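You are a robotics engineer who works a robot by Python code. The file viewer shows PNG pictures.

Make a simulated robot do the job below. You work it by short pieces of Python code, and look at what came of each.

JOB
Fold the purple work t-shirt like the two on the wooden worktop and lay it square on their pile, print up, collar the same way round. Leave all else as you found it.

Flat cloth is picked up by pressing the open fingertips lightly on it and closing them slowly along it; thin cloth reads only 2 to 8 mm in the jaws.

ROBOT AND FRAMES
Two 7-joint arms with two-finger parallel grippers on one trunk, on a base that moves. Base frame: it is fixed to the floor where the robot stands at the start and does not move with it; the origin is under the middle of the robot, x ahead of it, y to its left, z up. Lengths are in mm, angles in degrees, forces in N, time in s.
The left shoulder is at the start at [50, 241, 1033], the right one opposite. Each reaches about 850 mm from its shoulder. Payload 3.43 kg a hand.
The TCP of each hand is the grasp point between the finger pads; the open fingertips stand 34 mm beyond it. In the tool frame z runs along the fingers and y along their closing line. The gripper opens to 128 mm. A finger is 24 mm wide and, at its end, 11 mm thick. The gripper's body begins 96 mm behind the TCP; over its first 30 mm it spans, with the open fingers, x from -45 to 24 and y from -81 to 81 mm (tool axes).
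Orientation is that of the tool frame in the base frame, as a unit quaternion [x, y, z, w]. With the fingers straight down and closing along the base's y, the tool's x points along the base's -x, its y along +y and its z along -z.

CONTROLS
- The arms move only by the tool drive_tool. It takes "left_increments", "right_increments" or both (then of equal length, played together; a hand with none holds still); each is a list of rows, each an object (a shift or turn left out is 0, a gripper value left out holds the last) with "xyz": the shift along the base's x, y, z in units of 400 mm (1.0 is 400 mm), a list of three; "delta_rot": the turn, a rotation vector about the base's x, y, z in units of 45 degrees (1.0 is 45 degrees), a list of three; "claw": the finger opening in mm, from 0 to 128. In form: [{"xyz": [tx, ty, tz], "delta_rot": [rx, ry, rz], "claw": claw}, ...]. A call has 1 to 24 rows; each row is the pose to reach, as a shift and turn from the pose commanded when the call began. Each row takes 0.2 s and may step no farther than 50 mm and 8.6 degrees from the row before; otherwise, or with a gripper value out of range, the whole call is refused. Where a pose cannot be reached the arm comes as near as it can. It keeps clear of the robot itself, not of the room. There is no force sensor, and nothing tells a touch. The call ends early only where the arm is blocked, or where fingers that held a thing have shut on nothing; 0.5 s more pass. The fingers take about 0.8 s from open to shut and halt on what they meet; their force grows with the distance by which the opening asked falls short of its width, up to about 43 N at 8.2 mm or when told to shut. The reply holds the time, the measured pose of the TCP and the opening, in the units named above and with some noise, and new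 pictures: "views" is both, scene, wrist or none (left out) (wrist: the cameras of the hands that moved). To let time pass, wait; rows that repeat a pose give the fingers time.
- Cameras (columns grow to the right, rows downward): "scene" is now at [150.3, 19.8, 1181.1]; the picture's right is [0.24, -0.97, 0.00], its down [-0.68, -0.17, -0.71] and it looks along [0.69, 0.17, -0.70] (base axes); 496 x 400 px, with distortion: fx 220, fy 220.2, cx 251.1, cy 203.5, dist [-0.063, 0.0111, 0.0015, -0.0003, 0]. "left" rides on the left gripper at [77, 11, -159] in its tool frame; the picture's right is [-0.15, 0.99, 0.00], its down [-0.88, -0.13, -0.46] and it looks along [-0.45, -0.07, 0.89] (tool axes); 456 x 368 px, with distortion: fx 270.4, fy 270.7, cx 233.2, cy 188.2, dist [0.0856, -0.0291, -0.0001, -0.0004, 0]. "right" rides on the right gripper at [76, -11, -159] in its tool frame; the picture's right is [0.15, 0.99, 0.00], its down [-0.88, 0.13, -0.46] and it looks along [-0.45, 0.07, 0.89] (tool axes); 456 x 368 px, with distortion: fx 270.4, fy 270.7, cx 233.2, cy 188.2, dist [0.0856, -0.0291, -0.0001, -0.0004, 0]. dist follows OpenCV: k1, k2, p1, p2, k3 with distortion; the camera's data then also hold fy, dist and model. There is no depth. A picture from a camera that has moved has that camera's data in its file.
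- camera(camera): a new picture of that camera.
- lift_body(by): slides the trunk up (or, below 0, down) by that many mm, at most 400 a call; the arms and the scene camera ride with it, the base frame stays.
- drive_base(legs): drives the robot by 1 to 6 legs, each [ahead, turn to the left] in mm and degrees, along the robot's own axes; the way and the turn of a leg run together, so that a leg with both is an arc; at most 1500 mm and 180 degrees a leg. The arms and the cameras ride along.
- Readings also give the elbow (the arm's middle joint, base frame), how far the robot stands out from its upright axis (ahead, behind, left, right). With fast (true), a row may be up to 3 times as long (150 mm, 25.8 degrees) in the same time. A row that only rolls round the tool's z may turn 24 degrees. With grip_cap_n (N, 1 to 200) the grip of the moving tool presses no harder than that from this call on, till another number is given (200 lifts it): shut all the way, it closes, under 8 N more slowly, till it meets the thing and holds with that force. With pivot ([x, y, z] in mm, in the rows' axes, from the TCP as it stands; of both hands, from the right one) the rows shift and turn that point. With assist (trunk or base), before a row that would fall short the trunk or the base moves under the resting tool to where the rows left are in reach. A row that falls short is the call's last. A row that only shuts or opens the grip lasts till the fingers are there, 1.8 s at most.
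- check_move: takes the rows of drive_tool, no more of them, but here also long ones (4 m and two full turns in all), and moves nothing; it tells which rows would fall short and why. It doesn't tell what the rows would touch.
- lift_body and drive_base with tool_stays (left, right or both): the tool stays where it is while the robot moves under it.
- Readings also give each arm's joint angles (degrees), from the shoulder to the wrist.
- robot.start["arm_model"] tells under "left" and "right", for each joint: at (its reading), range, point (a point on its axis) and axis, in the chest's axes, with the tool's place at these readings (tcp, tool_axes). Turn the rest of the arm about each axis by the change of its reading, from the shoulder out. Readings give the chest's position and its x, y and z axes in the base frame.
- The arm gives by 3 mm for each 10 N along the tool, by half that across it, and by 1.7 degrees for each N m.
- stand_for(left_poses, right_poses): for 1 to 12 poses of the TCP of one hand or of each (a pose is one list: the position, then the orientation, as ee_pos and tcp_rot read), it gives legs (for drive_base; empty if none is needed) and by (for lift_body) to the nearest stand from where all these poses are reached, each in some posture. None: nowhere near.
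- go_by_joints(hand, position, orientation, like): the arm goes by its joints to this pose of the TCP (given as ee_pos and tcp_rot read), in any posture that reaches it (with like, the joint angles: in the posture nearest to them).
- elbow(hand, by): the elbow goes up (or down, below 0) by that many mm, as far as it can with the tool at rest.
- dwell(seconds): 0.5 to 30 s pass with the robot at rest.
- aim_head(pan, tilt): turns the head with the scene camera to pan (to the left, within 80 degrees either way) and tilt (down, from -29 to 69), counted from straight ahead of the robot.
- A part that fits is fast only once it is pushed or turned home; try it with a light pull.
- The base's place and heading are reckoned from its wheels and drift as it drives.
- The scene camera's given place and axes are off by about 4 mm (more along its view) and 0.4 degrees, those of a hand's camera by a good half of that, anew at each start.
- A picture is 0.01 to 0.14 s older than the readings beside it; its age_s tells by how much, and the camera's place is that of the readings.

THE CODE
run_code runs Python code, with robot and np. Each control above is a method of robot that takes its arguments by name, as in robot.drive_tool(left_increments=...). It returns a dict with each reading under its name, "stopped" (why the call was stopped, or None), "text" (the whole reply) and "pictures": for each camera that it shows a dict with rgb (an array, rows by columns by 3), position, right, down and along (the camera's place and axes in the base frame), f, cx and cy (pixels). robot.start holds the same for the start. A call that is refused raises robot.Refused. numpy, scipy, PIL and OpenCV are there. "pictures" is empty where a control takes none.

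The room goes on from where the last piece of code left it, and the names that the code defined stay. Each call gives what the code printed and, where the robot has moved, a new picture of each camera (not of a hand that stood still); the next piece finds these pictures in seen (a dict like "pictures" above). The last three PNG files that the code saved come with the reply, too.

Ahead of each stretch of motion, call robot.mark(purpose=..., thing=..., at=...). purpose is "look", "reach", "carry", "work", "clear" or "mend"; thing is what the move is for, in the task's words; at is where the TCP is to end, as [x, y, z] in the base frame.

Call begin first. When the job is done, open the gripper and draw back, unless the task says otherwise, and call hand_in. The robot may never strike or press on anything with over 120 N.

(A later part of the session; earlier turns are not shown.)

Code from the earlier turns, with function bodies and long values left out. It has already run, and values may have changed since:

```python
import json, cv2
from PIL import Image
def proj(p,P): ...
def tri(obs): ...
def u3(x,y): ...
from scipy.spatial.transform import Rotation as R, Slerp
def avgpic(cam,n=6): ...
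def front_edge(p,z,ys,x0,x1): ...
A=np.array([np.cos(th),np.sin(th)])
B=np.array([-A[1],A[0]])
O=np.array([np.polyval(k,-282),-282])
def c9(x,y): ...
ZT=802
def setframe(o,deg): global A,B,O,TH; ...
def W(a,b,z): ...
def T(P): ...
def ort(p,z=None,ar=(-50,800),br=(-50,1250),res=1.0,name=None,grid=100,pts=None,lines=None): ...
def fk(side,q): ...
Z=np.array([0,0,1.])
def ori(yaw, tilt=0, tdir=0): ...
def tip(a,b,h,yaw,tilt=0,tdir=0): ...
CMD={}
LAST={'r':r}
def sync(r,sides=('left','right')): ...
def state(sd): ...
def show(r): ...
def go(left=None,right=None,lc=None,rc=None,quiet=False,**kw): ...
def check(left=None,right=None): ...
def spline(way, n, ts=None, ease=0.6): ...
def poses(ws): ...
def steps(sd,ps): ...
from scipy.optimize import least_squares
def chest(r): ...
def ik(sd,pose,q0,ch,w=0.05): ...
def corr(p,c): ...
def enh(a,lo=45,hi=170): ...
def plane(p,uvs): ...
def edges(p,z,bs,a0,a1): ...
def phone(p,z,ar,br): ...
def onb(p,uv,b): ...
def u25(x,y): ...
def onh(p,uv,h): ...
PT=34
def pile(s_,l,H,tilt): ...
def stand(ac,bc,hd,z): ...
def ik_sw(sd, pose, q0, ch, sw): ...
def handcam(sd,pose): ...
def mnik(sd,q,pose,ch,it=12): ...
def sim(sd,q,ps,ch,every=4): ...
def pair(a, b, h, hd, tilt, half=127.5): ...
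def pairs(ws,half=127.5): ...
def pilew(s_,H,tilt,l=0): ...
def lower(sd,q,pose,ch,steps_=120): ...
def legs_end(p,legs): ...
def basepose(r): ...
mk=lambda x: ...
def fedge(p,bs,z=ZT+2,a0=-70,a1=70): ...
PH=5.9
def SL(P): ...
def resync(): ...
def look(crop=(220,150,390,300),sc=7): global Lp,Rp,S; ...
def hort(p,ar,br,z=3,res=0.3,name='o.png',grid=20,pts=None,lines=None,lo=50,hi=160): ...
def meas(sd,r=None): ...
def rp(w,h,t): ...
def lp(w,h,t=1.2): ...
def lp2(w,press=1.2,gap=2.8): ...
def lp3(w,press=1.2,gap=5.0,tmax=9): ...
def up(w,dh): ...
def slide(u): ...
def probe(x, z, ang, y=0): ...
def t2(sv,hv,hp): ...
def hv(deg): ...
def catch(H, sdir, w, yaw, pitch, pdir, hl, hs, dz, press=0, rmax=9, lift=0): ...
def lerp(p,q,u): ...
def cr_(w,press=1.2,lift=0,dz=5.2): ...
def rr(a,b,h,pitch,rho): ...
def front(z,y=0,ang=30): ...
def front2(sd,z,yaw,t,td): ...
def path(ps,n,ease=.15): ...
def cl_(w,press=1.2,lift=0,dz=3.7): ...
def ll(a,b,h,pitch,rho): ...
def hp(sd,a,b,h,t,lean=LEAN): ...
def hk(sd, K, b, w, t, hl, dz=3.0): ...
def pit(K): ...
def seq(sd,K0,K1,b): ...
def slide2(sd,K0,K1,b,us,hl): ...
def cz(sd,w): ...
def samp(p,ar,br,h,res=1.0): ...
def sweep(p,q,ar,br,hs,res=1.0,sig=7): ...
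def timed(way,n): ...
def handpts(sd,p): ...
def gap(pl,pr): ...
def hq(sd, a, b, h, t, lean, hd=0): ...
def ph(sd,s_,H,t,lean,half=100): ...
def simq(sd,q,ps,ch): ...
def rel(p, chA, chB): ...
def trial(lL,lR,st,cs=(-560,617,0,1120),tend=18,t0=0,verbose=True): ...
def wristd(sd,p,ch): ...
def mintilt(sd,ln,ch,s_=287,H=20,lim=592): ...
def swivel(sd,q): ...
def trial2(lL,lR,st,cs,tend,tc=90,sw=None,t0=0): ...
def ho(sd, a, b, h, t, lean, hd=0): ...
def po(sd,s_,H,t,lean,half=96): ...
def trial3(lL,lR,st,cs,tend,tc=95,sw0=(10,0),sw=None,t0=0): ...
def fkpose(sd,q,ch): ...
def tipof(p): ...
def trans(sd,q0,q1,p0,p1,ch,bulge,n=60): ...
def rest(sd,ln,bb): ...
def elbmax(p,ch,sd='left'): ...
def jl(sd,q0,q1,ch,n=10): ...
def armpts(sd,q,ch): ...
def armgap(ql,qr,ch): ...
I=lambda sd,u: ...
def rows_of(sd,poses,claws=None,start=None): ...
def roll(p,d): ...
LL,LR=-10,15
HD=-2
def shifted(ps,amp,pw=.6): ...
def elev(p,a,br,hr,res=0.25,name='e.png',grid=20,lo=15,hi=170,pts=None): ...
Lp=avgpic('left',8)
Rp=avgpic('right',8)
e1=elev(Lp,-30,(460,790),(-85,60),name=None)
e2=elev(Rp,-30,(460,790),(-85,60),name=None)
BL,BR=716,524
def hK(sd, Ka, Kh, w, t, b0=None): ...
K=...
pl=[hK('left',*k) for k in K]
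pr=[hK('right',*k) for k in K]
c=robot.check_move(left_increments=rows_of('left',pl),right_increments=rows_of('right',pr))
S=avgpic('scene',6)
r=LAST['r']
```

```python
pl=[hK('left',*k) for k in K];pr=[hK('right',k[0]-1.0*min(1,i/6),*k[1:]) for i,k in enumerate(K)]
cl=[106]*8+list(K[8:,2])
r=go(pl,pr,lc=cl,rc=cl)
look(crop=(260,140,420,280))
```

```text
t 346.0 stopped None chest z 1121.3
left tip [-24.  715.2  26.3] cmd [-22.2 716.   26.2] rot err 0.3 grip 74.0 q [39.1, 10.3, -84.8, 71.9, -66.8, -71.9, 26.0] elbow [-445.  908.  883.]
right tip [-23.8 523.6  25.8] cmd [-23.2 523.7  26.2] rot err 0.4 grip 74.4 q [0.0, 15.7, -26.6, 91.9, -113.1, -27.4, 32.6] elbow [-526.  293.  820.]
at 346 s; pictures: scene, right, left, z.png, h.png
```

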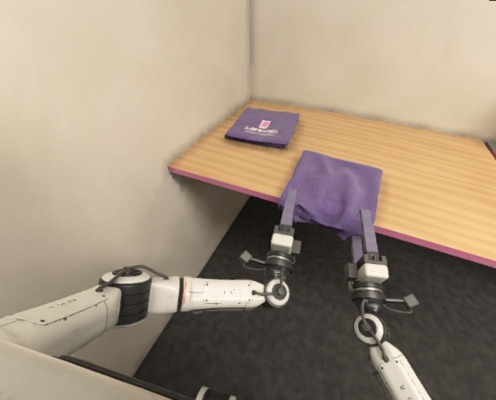

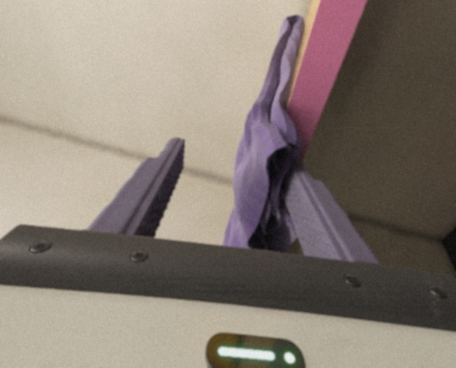

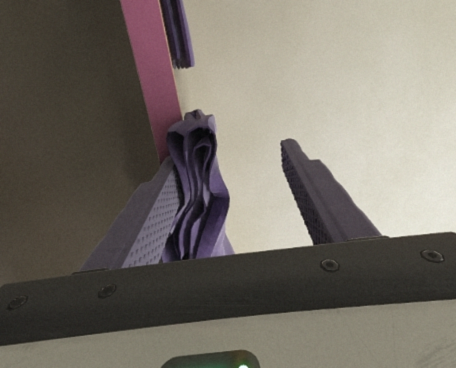

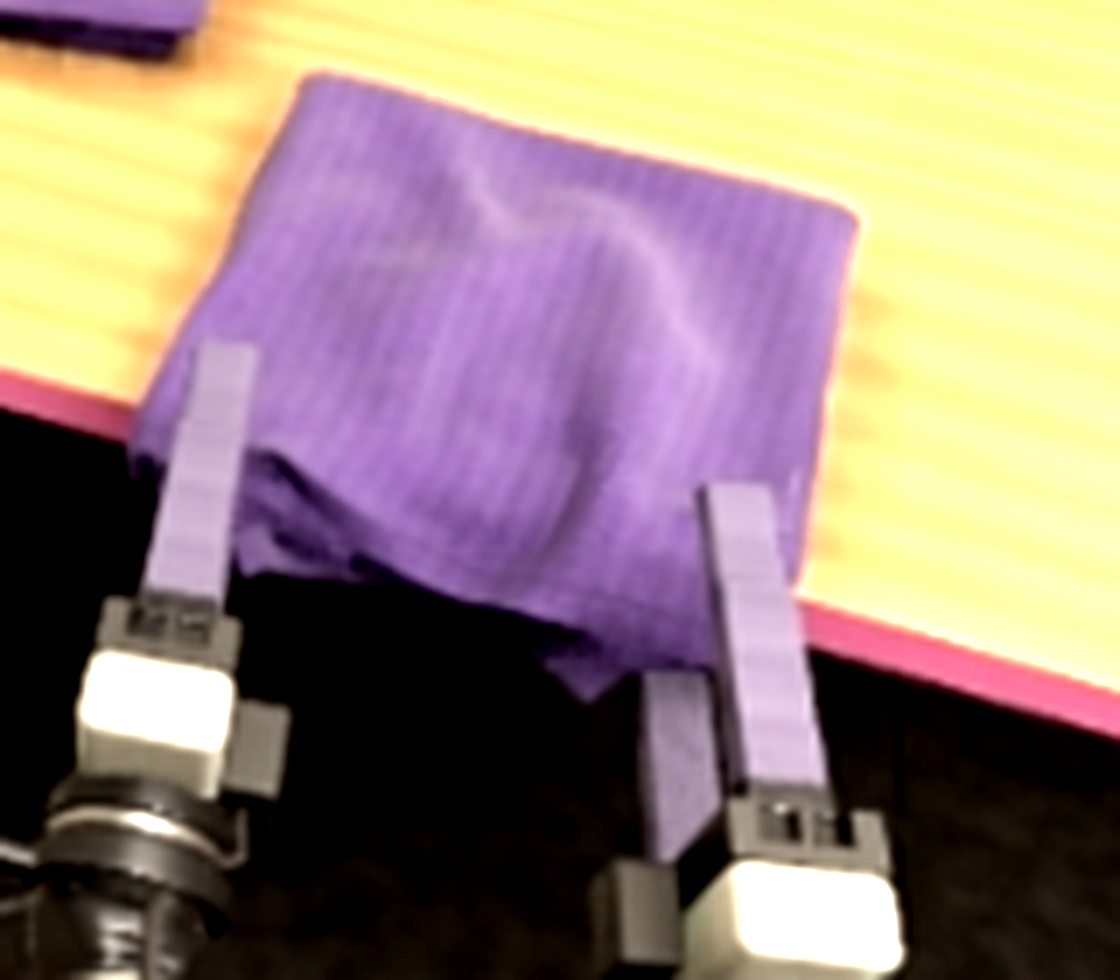

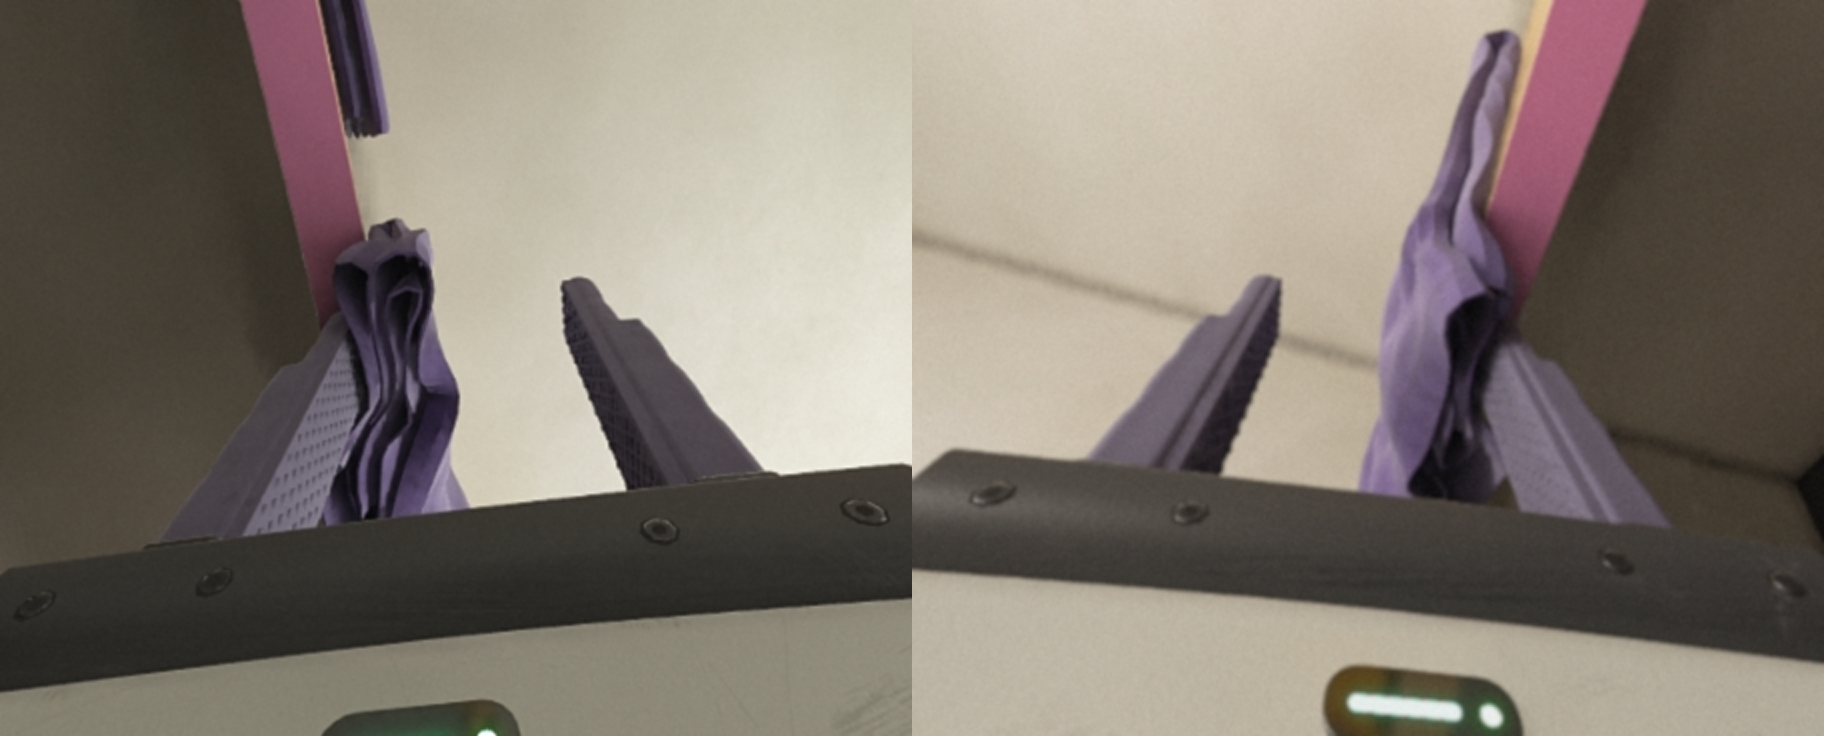

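```python
K2=np.array([[-14.5,-10,74,102],[-14.3,-8,62,102],[-14,-6,48,102],[-13.5,-4,34,102],[-13,-3,20,102],[-12.8,-2,9,102],[-12.8,-2,8,102]])
pl=[hK('left',*k) for k in K2];pr=[hK('right',k[0]-1.3,*k[1:]) for k in K2]
cl=[60,46,32,18,0,0,0]
r=go(pl,pr,lc=cl,rc=cl)
look(crop=(260,140,420,280))
```

```text
t 348.6 stopped None chest z 1121.3
left tip [-15.5 715.9   2.2] cmd [-13.6 716.6   1.9] rot err 0.2 grip 7.0 q [38.7, 7.3, -85.5, 63.6, -69.0, -70.8, 31.7] elbow [-444.  892.  880.]
right tip [-15.4 524.4   2.1] cmd [-14.9 524.8   1.9] rot err 0.2 grip 6.4 q [3.3, 16.8, -30.6, 84.9, -116.1, -32.2, 38.9] elbow [-508.  291.  823.]
at 349 s; pictures: scene, right, left, z.png, h.png
```

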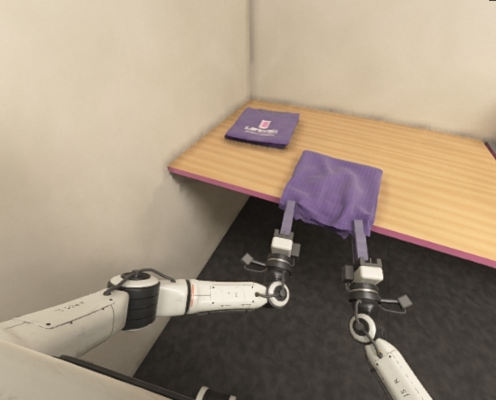

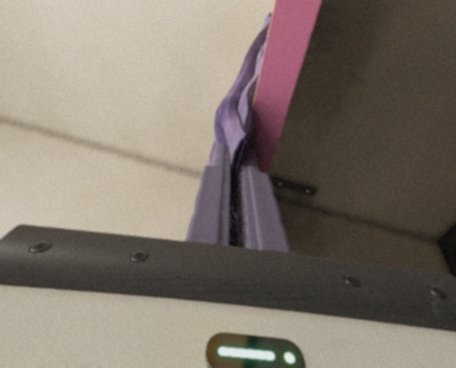

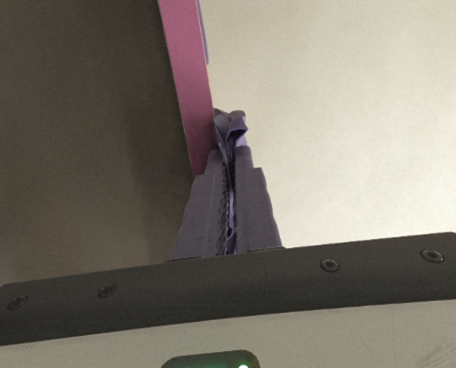

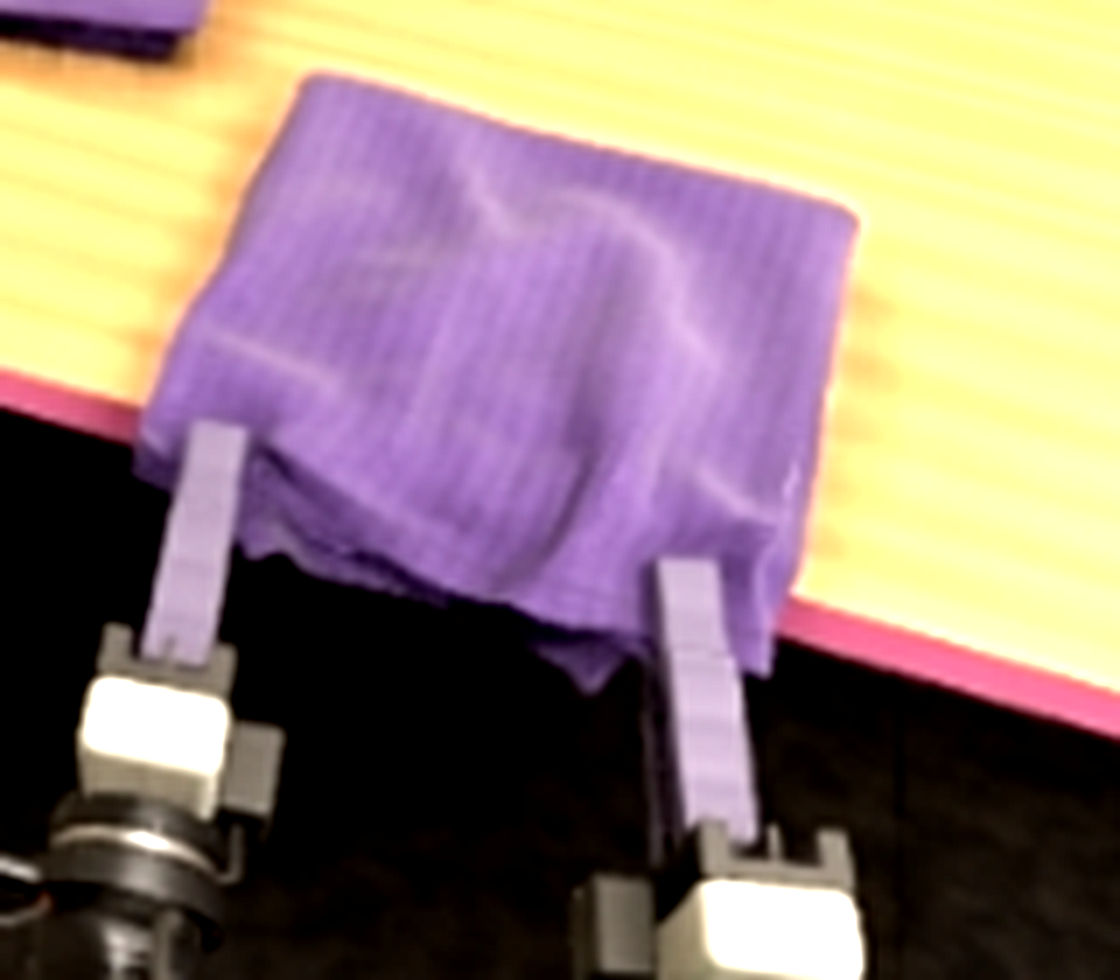

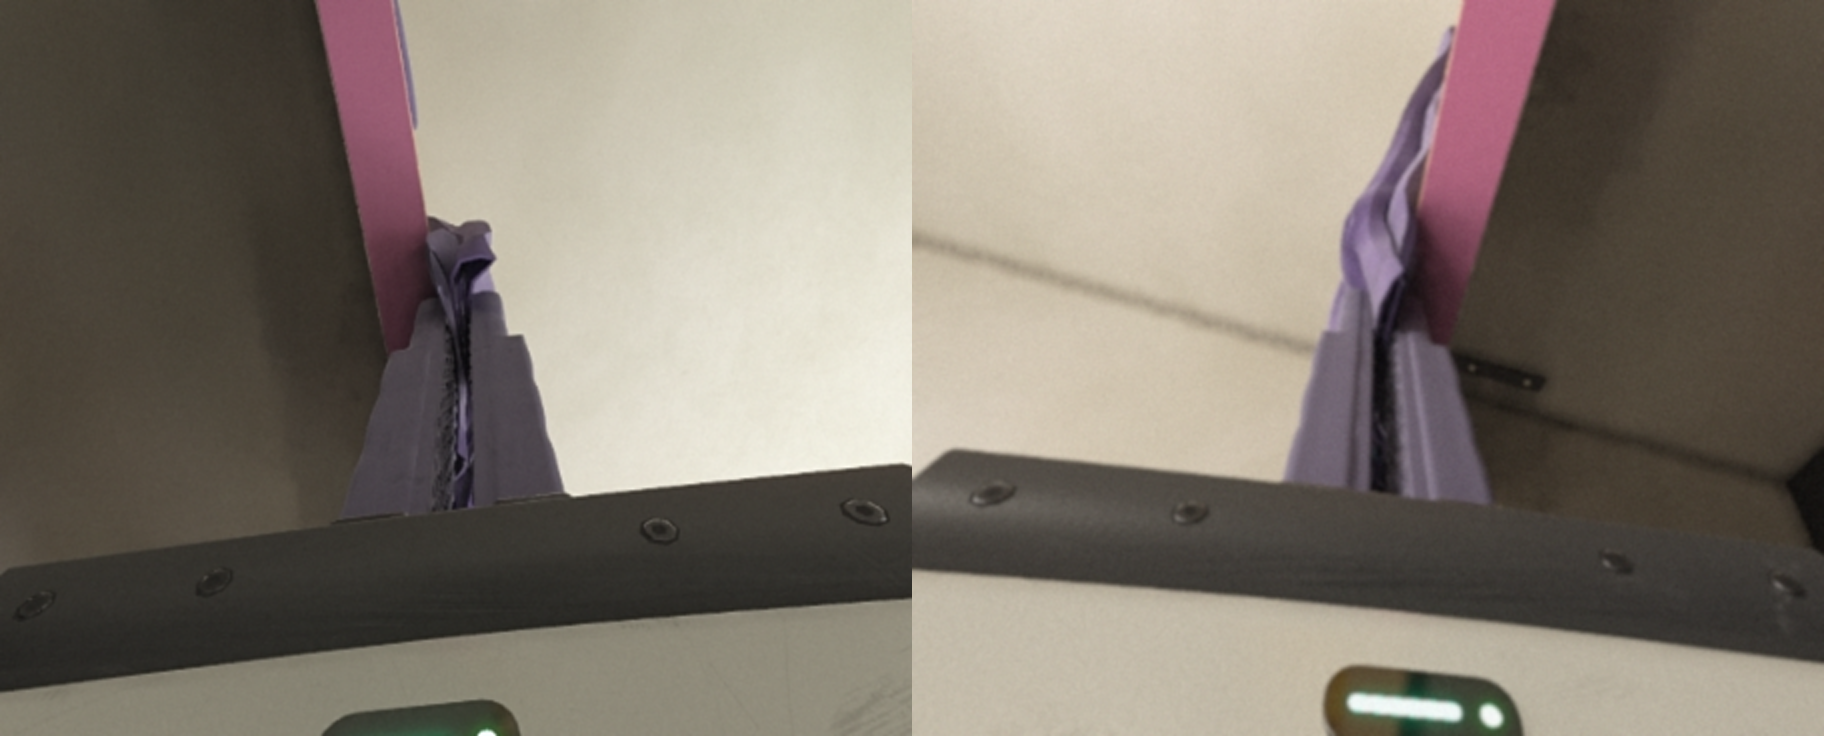

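```python
show(LAST['r']);chC=chest(LAST['r']);print(basepose(LAST['r']))
SK=3.85
def PP(a,b,h,t,hd,phi,half):
    # the pair of hands about its middle; t pitch of the fingers, phi way to the packet's tail (0 down, 90 ahead)
    f=np.array([np.cos(np.radians(hd)),np.sin(np.radians(hd)),0]);l=np.array([-f[1],f[0],0]);e=f*np.sin(np.radians(phi))-np.array([0,0,1])*np.cos(np.radians(phi))
    c=np.array([a,b,h],float);pl_=c+half*l-SK*e;pr_=c-half*l+SK*e
    return ho('left',*pl_,t,LL,hd),ho('right',*pr_,t,LR,hd)
def PPs(ws):
    z=[PP(*w) for w in ws];return [q[0] for q in z],[q[1] for q in z]
def onpile(s_,H,t,phi,l=1.7,half=99.5,dh=0):
    w=pile(s_,l,H,0);return [w[0],w[1],w[2],t,PH+dh,phi,half]
FS=(-149,672,15);chF=stand(*FS,1121)
def relw(w,stA,stB):
    d=np.radians(stB[2]-stA[2]);v=np.array(w[:2])-stA[:2];v=np.array([np.cos(d)*v[0]-np.sin(d)*v[1],np.sin(d)*v[0]+np.cos(d)*v[1]])+stB[:2]
    return [v[0],v[1],w[2],w[3],w[4]+np.degrees(d),*w[5:]]
bp=basepose(LAST['r']);hovF=onpile(-15,318,8,0);hovC=relw(hovF,np.array(FS,float),bp);print(np.round(hovF,1),np.round(hovC,1))
c0=(state('left')+state('right'))/2;print(c0,state('left')-state('right'))
wy=timed([[0,*c0,102,-2.1,90,96],[2,-10,620.7,28,92,-2.1,80,96.5],[5,2,620.5,105,70,-2.1,50,98.5],[8,14,620,190,49,-2.1,28,99.5],[11,22,620,265,35,-2.1,10,99.5],[14,14,628,325,27,-2.1,0,99.5],[17,-35,670,350,20,-1.5,0,99.5],[21,-150,775,352,12,-.5,0,99.5],[24,*hovC]],24)
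pl,pr=PPs(wy);print(steps('left',pl),steps('right',pr),gap(pl,pr).min())
for sd,ps in (('left',pl),('right',pr)):
    o=simq(sd,np.array(LAST['r'][sd+'_joint angles']),ps,chC);print(sd,'err',round(max(x[1] for x in o)),[ (x[0].round().astype(int).tolist(),int(swivel(sd,x[0]))) for x in o[3::5]]);print('  elbow',[x[2].round().astype(int).tolist() for x in o[3::5]])
c=robot.check_move(left_increments=rows_of('left',pl),right_increments=rows_of('right',pr));print(c['text'])
```

```text
t 348.6 stopped None chest z 1121.3
left tip [-15.5 715.9   2.2] cmd [-13.6 716.6   1.9] rot err 0.2 grip 7.0 q [38.7, 7.3, -85.5, 63.6, -69.0, -70.8, 31.7] elbow [-444.  892.  880.]
right tip [-15.4 524.4   2.1] cmd [-14.9 524.8   1.9] rot err 0.2 grip 6.4 q [3.3, 16.8, -30.6, 84.9, -116.1, -32.2, 38.9] elbow [-508.  291.  823.]
[-643.72238616  594.74676905    9.25201676]
[239.9 953.1 352.    8.    5.9   0.   99.5] [-228.6  835.5  352.     8.     0.2    0.    99.5]
[-14.28164676 620.70198832   1.9125904 ] [  1.3        191.77211871   0.        ]
(np.float64(42.241957305187434), np.float64(7.695997743999072)) (np.float64(41.58659171400628), np.float64(7.695997743999067)) 113.0
left err 0 [([47, 15, -72, 95, -26, -72, -13], -34), ([76, 1, -51, 77, 24, -98, -49], -39), ([106, -15, -43, 26, 35, -101, -69], -39), ([116, 11, -75, 55, 82, -113, -58], -5), ([134, 40, -98, 85, 109, -113, -54], 7)]
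  elbow [[-420, 937, 917], [-331, 878, 1061], [-342, 795, 1218], [-368, 927, 1259], [-484, 1052, 1294]]
right err 0 [([13, 26, -31, 114, -20, -47, -38], -55), ([56, 21, -24, 104, 31, -101, -52], -57), ([87, 18, -32, 74, 51, -113, -49], -52), ([103, 15, -53, 72, 80, -112, -26], -27), ([106, -1, -53, 75, 89, -114, -2], -20)]
  elbow [[-457, 251, 849], [-288, 304, 975], [-247, 329, 1123], [-256, 348, 1200], [-269, 433, 1218]]
every row is in reach
at 349 s; pictures: scene
```

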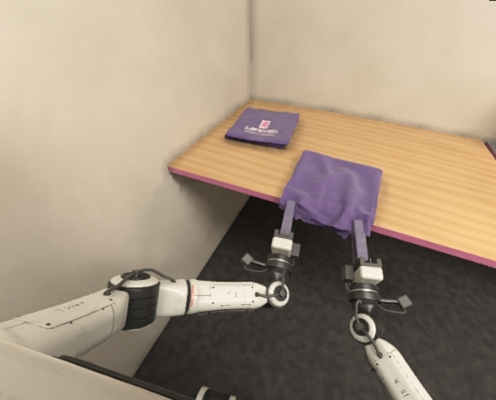

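```python
wy=timed([[0,*c0,102,-2.1,90,96],[2,-10,620.7,28,92,-2.1,80,96.5],[5,0,620.5,105,70,-2.1,50,98.5],[8,10,620,190,49,-2.1,28,99.5],[11,15,620,262,36,-2.1,10,99.5],[14,4,629,322,27,-2.1,0,99.5],[17,-45,672,349,20,-1.5,0,99.5],[21,-160,780,352,12,-.5,0,99.5],[24,*hovC]],24)
pl,pr=PPs(wy);print(steps('left',pl),steps('right',pr))
c=robot.check_move(left_increments=rows_of('left',pl),right_increments=rows_of('right',pr));print(c['text'])
if 'every row' in c['text']:
    robot.mark(purpose='carry',thing='folded purple t-shirt (onto the pile)',at=PP(*onpile(287,20,28,-90))[0][0].tolist())
    r=go(pl,pr)
    look(crop=None)
    Image.fromarray(cv2.resize(S['rgb'],None,fx=2.5,fy=2.5,interpolation=cv2.INTER_CUBIC)).save('s.png')
```

```text
(np.float64(42.99044198070837), np.float64(7.695997743999072)) (np.float64(42.3436775300305), np.float64(7.695997743999067))
every row is in reach
t 354.2 stopped None chest z 1120.9
left tip [-231.3  934.3  356. ] cmd [-228.9  935.   355.8] rot err 0.4 grip 7.0 q [131.4, 40.5, -93.2, 86.0, 107.1, -115.1, -52.7] elbow [-478. 1055. 1285.]
right tip [-228.8  735.9  348. ] cmd [-228.4  736.   348.2] rot err 0.2 grip 6.2 q [116.3, 4.7, -69.0, 75.2, 104.3, -101.9, -3.6] elbow [-283.  403. 1265.]
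at 355 s; pictures: scene, right, left, h.png, s.png
```

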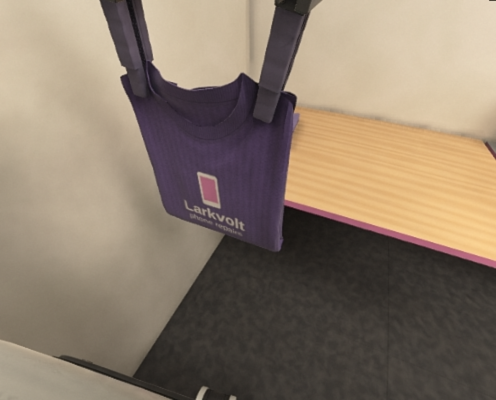

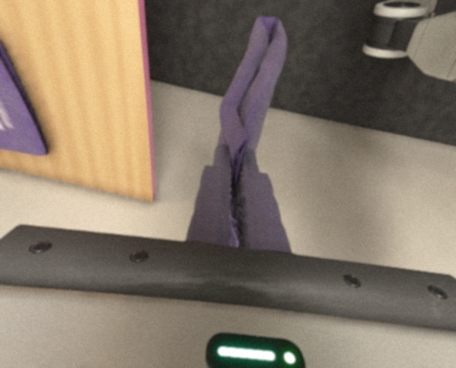

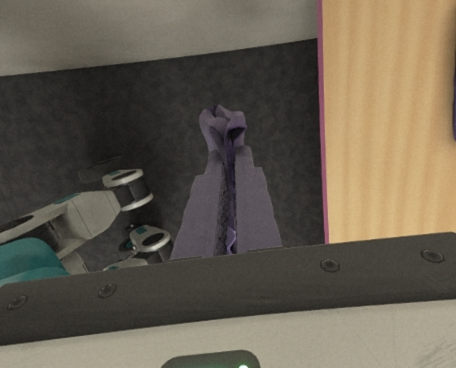

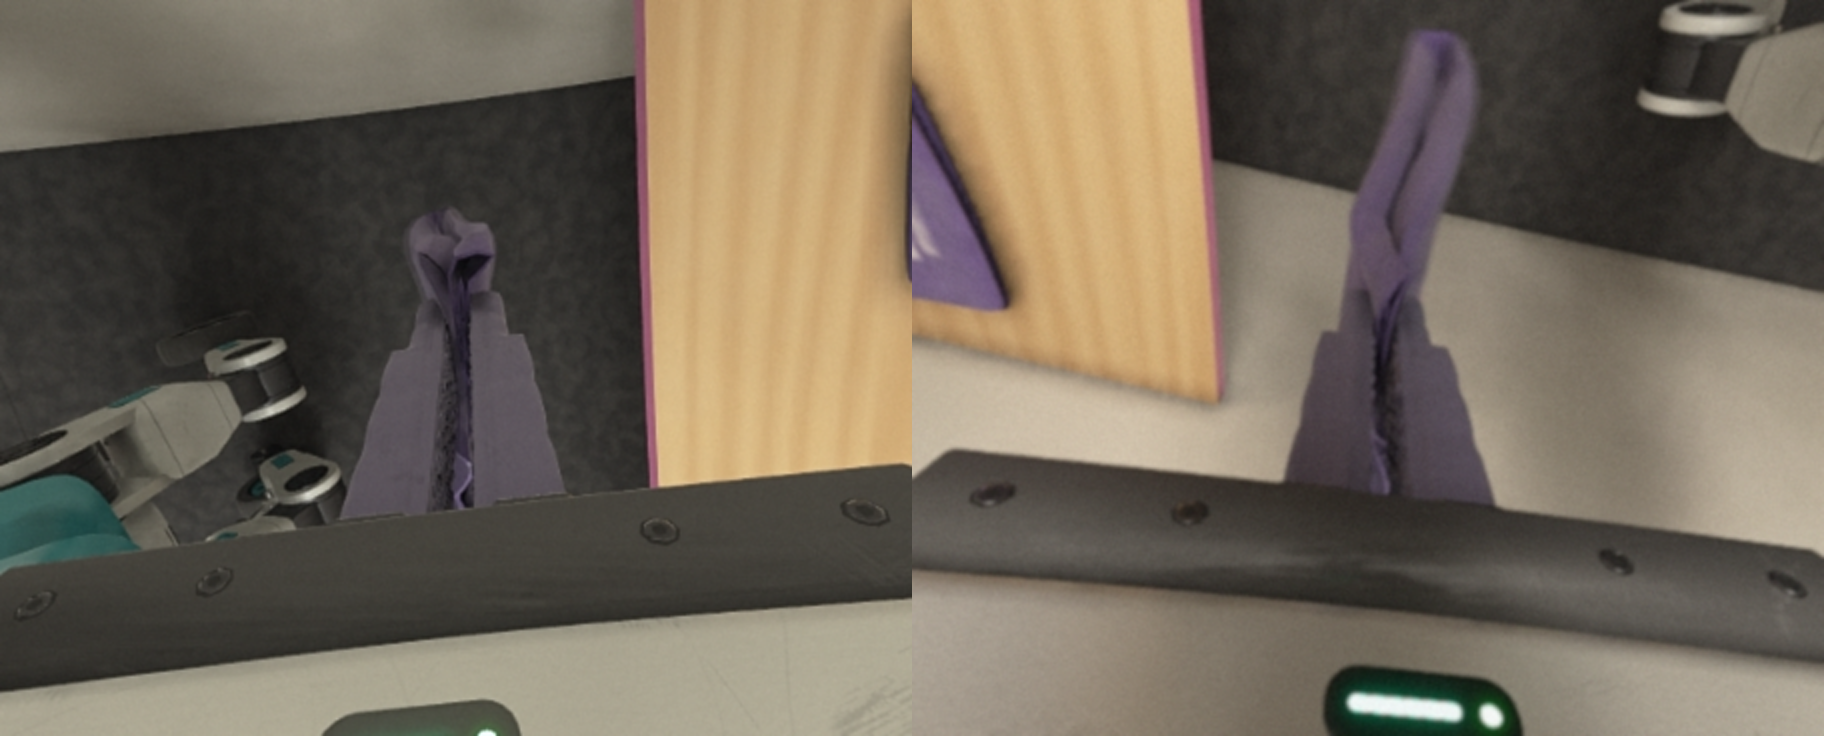

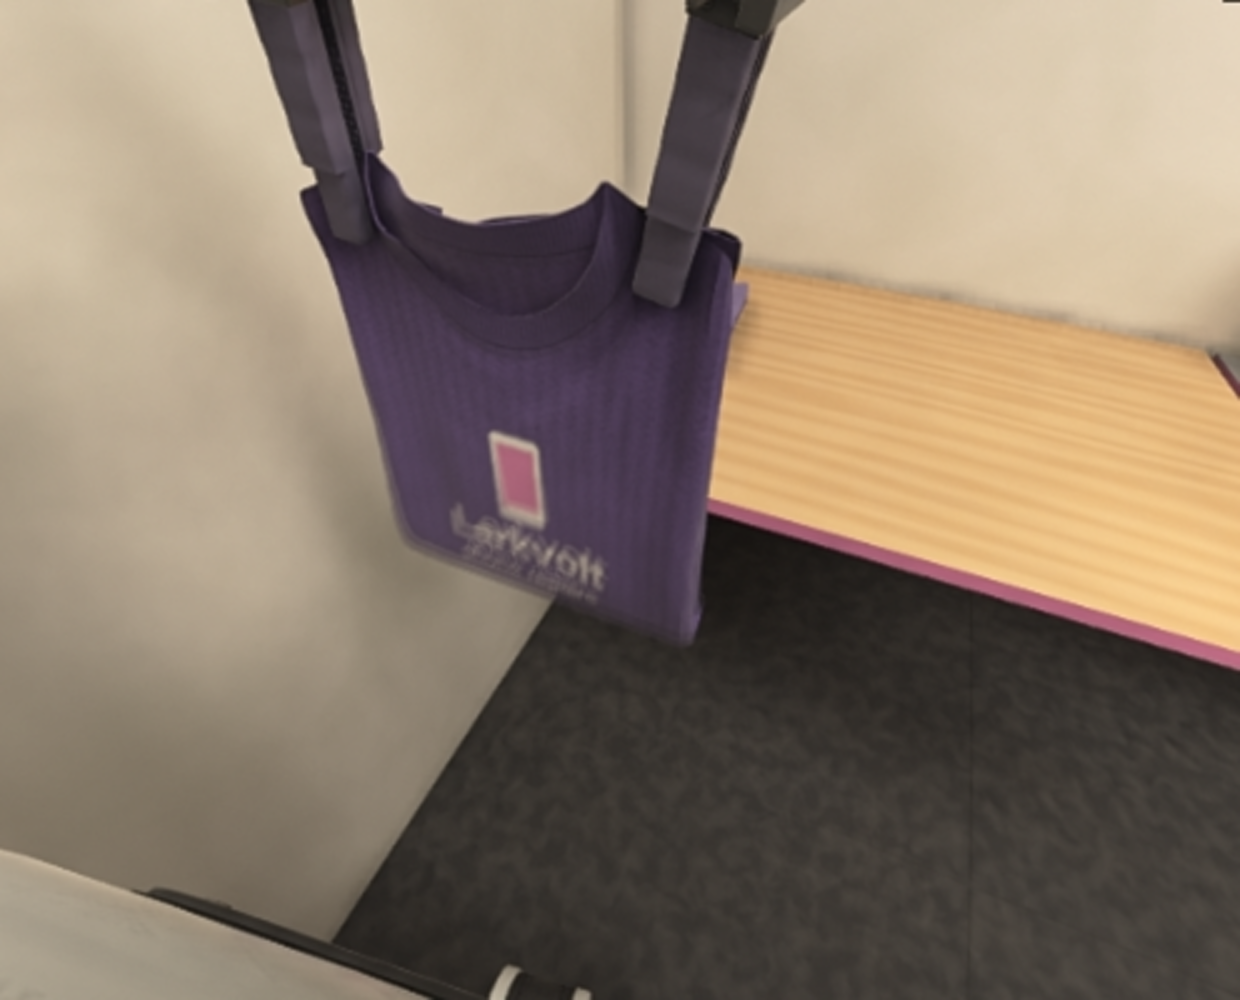

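```python
q=np.array(LAST['r']['left_joint angles']);chC=chest(LAST['r']);print('swivel',swivel('left',q))
for sw in (30,38,44,50):
    q2,er,e=ik_sw('left',CMD['left'],q,chC,sw);ef=T(chF[0]+chF[1]@fk('left',q2)[2][3])[0];print(sw,round(er,1),q2.round(),e.round(),'at final stand',ef.round())
q2,er,e=ik_sw('left',CMD['left'],q,chC,40);by=float(e[2]-LAST['r']['left_elbow'][2]);print('by',by)
r=robot.elbow(hand='left',by=round(by));LAST['r']=r;show(r);print(r['stands out'])
print('swivel',swivel('left',np.array(r['left_joint angles'])),'elbow at final stand',T(chF[0]+chF[1]@(chest(r)[1].T@(np.array(r['left_elbow'])-chest(r)[0])))[0].round())
S=avgpic('scene',8);Lp=avgpic('left',4);Rp=avgpic('right',4)
g=elev(S,-236,(660,1010),(20,430),res=0.4,name='e.png',lo=10,hi=200)
```

```text
swivel 3.7396604714397808
30 0.0 [ 152.   34. -126.   85.  124.  -99.  -61.] [-525. 1022. 1349.] at final stand [ -74. 1109. 1349.]
38 0.0 [ 157.   31. -134.   85.  129.  -95.  -65.] [-537. 1005. 1367.] at final stand [ -84. 1091. 1367.]
44 0.0 [ 160.   28. -140.   85.  134.  -91.  -68.] [-545.  991. 1378.] at final stand [ -91. 1076. 1378.]
50 0.0 [ 162.   25. -146.   85.  138.  -89.  -70.] [-552.  975. 1389.] at final stand [ -96. 1060. 1389.]
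by 85.60469942342297
t 357.0 stopped None chest z 1121.6
left tip [-230.3  933.7  356.5] cmd [-228.9  935.   355.8] rot err 0.1 grip 7.0 q [157.6, 30.3, -135.6, 85.3, 130.4, -93.9, -65.2] elbow [-540. 1003. 1370.]
right tip [-228.8  735.5  348.1] cmd [-228.4  736.   348.2] rot err 0.2 grip 6.2 q [116.1, 4.8, -69.0, 75.4, 104.3, -101.8, -3.7] elbow [-282.  402. 1265.]
[510.0, 280.0, 460.0, 320.0]
swivel 39.328572053663066 elbow at final stand [ -86. 1089. 1369.]
at 358 s; pictures: scene, e.png
```

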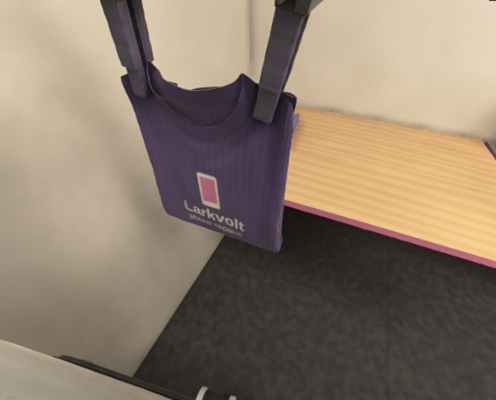

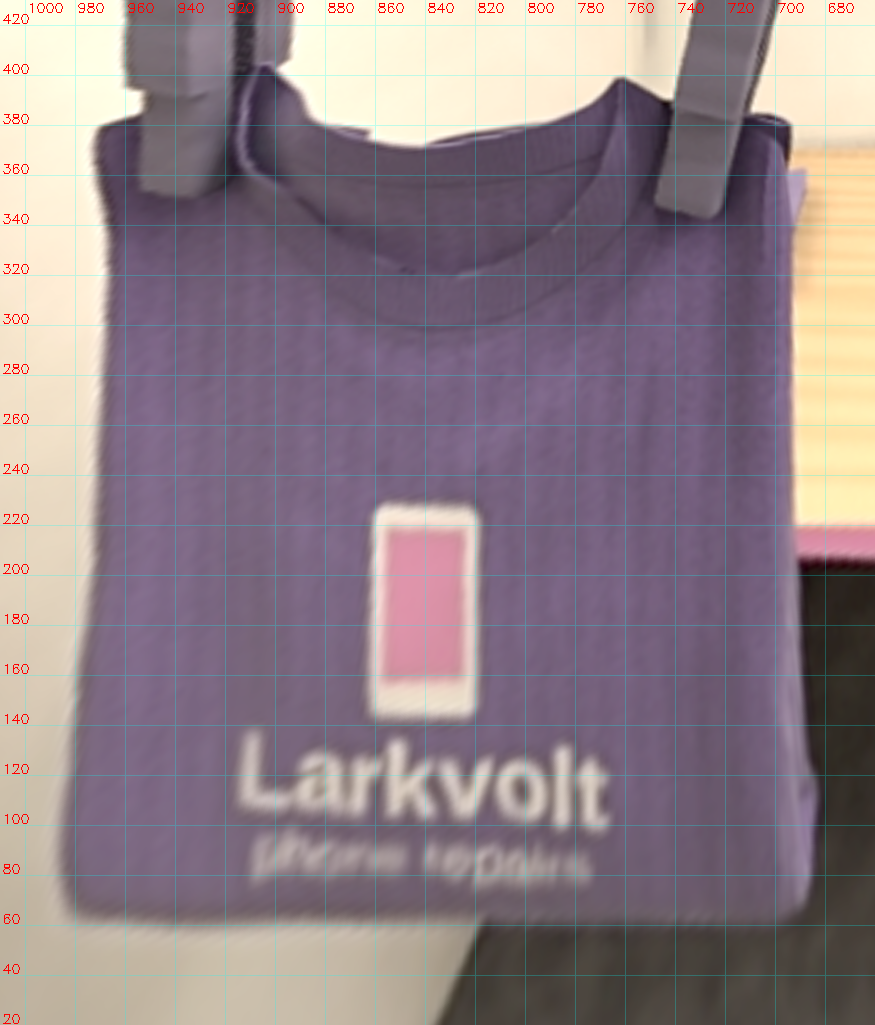

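```python
bp=basepose(LAST['r']);print(bp)
so=least_squares(lambda x:(legs_end(bp,[(x[0],x[1]),(x[0],x[2])])-np.array(FS))*[1,1,5],[250,0,5]);legs=[[round(so.x[0],1),round(so.x[1],2)],[round(so.x[0],1),round(so.x[2],2)]];print(legs,legs_end(bp,legs))
r=robot.drive_base(legs=legs);print(r['stopped'],r['time_s'])
r=robot.dwell(seconds=0.5);LAST['r']=r;sync(r);show(r);print(basepose(r),r['stands out'])
S=avgpic('scene',6);Lp=avgpic('left',4);Rp=avgpic('right',4)
Image.fromarray(cv2.resize(S['rgb'],None,fx=2.5,fy=2.5,interpolation=cv2.INTER_CUBIC)).save('s.png')
box=[[pile(0,137.5,0,0)[:2],pile(0,-137.5,0,0)[:2],pile(320,-137.5,0,0)[:2],pile(320,137.5,0,0)[:2],pile(0,137.5,0,0)[:2]]]
o1=ort(Lp,z=ZT+PT,ar=(150,650),br=(740,1240),res=0.6,name='o1.png',grid=50,lines=box)
o2=ort(Rp,z=ZT+PT,ar=(150,650),br=(740,1240),res=0.6,name='o2.png',grid=50,lines=box)
```

```text
[-643.85660451  594.46043806    9.24650718]
[[np.float64(250.4), np.float64(0.0)], [np.float64(250.4), np.float64(4.61)]] [-151.4482618   684.8240796    13.85650718]
None 361.1
t 361.7 stopped None chest z 1121.6
left tip [ 237.5 1056.4  356.2] cmd [ 237.5 1056.4  356.2] rot err 0.0 grip 7.0 q [157.5, 30.5, -135.4, 85.4, 130.2, -94.0, -65.1] elbow [ -76. 1101. 1369.]
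right tip [254.5 858.6 347.9] cmd [254.5 858.6 347.9] rot err 0.0 grip 6.2 q [116.1, 4.8, -69.0, 75.4, 104.3, -101.7, -3.6] elbow [ 226.  521. 1265.]
[-148.3512353   685.94228917   13.66144524] [510.0, 280.0, 460.0, 320.0]
at 362 s; pictures: scene, right, left, s.png, o1.png, o2.png
```

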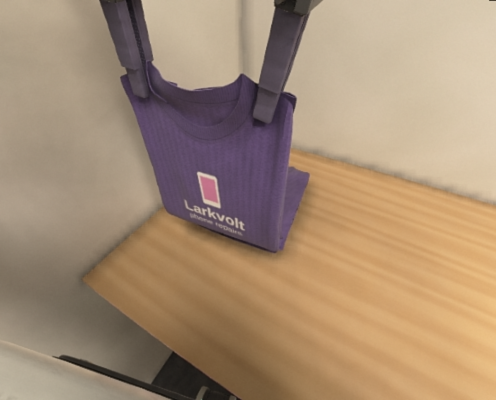

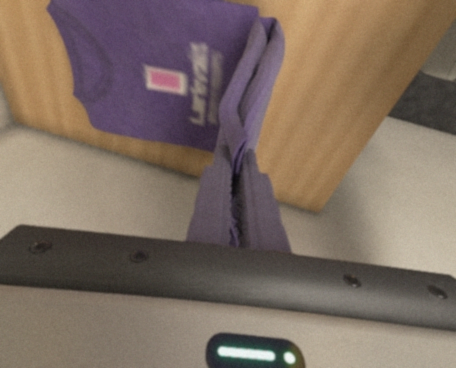

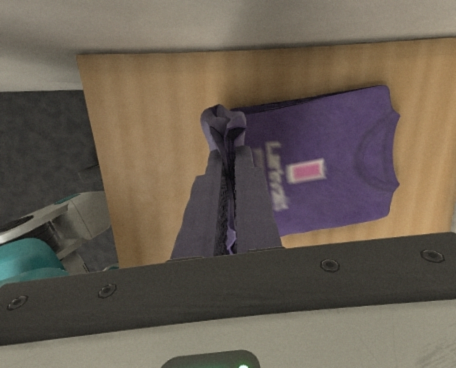

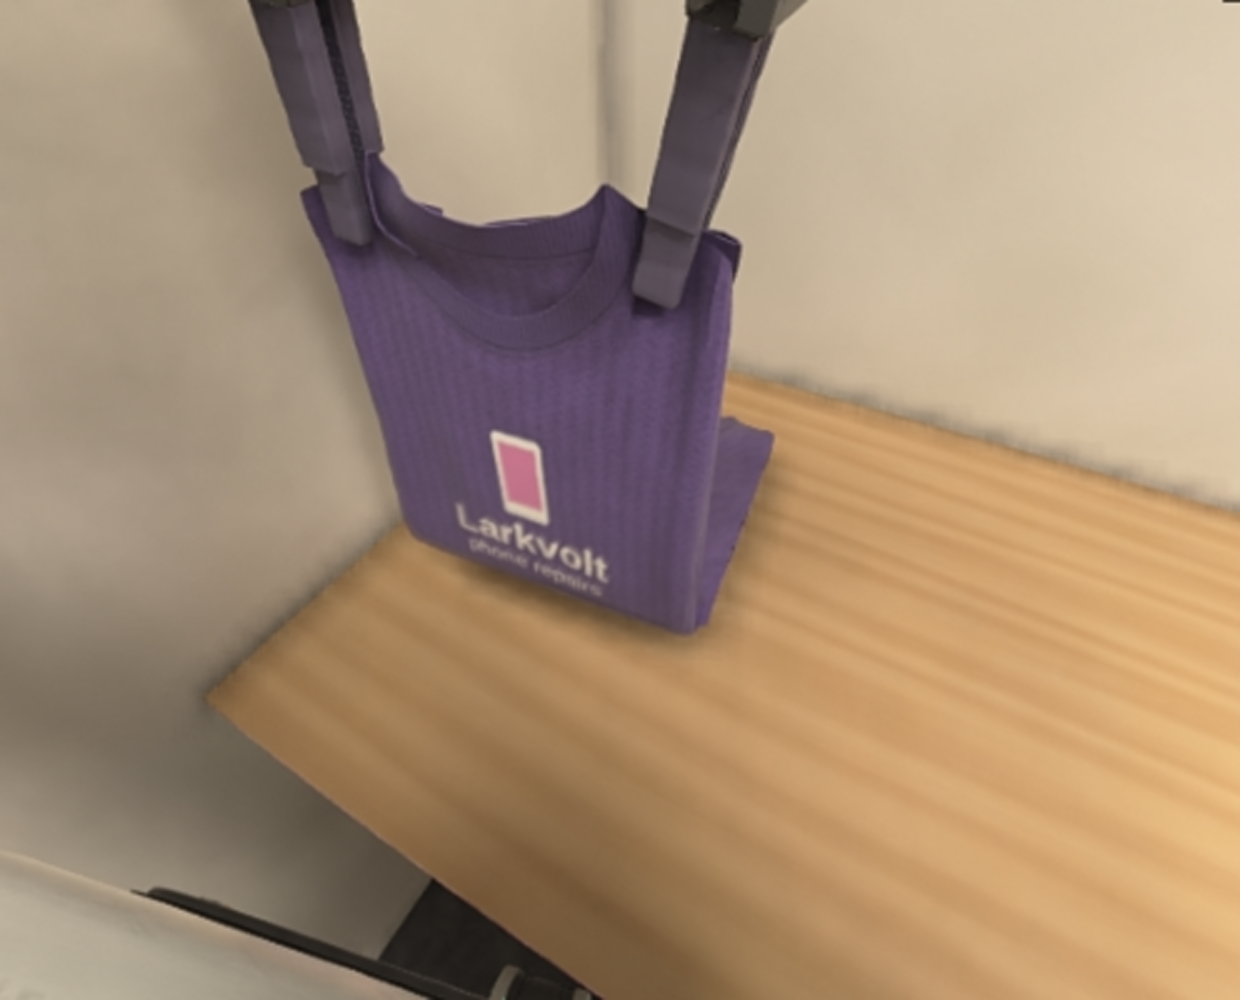

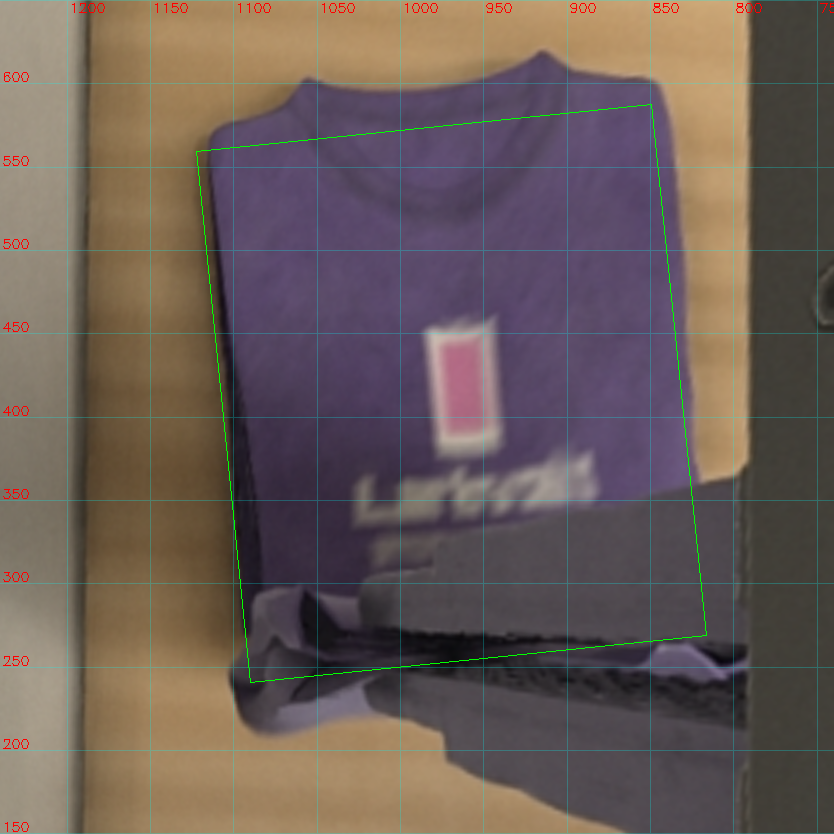

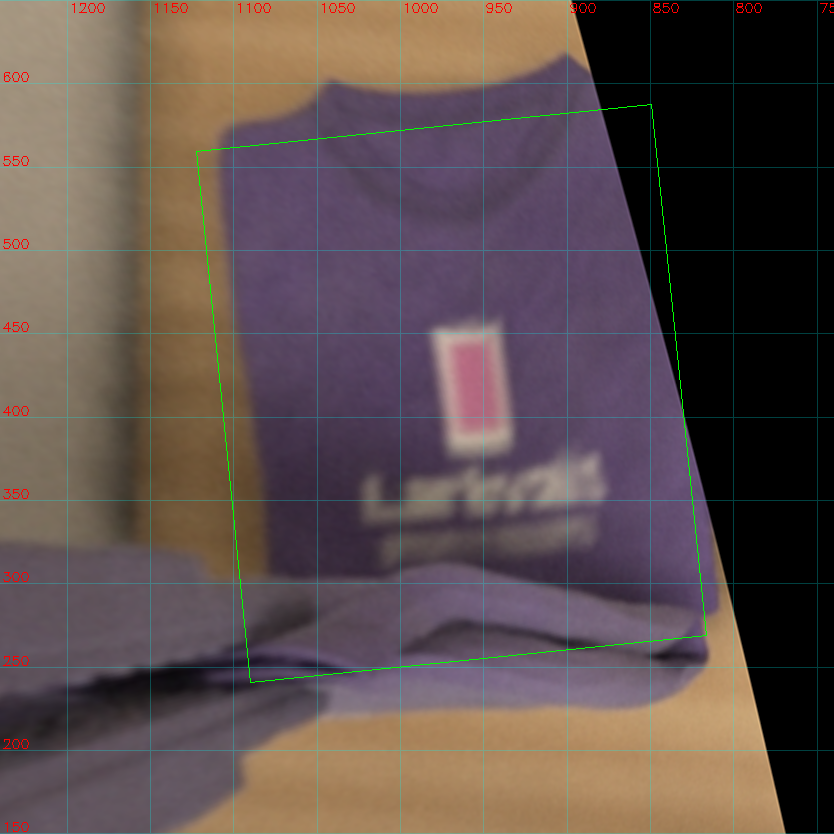

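```python
def viaortho(p,ab,h): return proj(p,W(ab[0],ab[1],ZT+h))[0]
for nm,ul,ur in (('neckL',(603,1056),(602,1041)),('neckR',(619,915),(617,901)),('FL',(573,1112),(573,1108)),('logo',(417,962),(417,957))):
    X,e=tri([(Lp,viaortho(Lp,ul,PT)),(Rp,viaortho(Rp,ur,PT))]);print(nm,(T(X)[0]-[0,0,ZT]).round(1))
PN=np.array([267.5,943.5]);PH=6.1
box=[[pile(0,134,0,0)[:2],pile(0,-134,0,0)[:2],pile(321,-134,0,0)[:2],pile(321,134,0,0)[:2],pile(0,134,0,0)[:2]]]
hort(S,(200,650),(740,1000),z=PT-3,res=0.4,name='o.png',lo=20,hi=200,grid=50,lines=box)
hort(Rp,(200,650),(740,1200),z=PT-5,res=0.45,name='o2.png',lo=20,hi=200,grid=50,lines=box)
chF=chest(LAST['r'])
for sd in ('left','right'): print(sd,SL(W(*state(sd)[:2],ZT+state(sd)[2])))
for s_,H,phi in [(-12,280,0),(48,259,-10),(108,209,-15),(161,159,-22),(207,109,-32),(245,59,-50),(284,22,-90),(300,30,-90),(330,45,-90)]:
    o=[]
    for i,sd in enumerate(('left','right')):
        o.append(next((t for t in range(0,70) if wristd(sd,PP(*onpile(s_,H,t,phi,l=2))[i],chF)<592),99))
    print(s_,H,o,[int(wristd(sd,PP(*onpile(s_,H,8,phi,l=2))[i],chF)) for i,sd in enumerate(('left','right'))])
```

```text
neckL [ 617.5 1054.4   13.5]
neckR [633.2 908.2  14.1]
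FL [ 576.4 1112.1   28.8]
logo [419.4 960.3  27.2]
left [-17.9 115.5 322.2]
right [-22.  -83.  313.9]
-12 280 [0, 0] [456, 485]
48 259 [0, 0] [497, 515]
108 209 [0, 0] [530, 541]
161 159 [3, 3] [566, 571]
207 109 [11, 11] [602, 601]
245 59 [18, 18] [635, 630]
284 22 [27, 27] [674, 663]
300 30 [31, 31] [690, 678]
330 45 [39, 39] [720, 706]
at 362 s; pictures: o.png, o2.png
```

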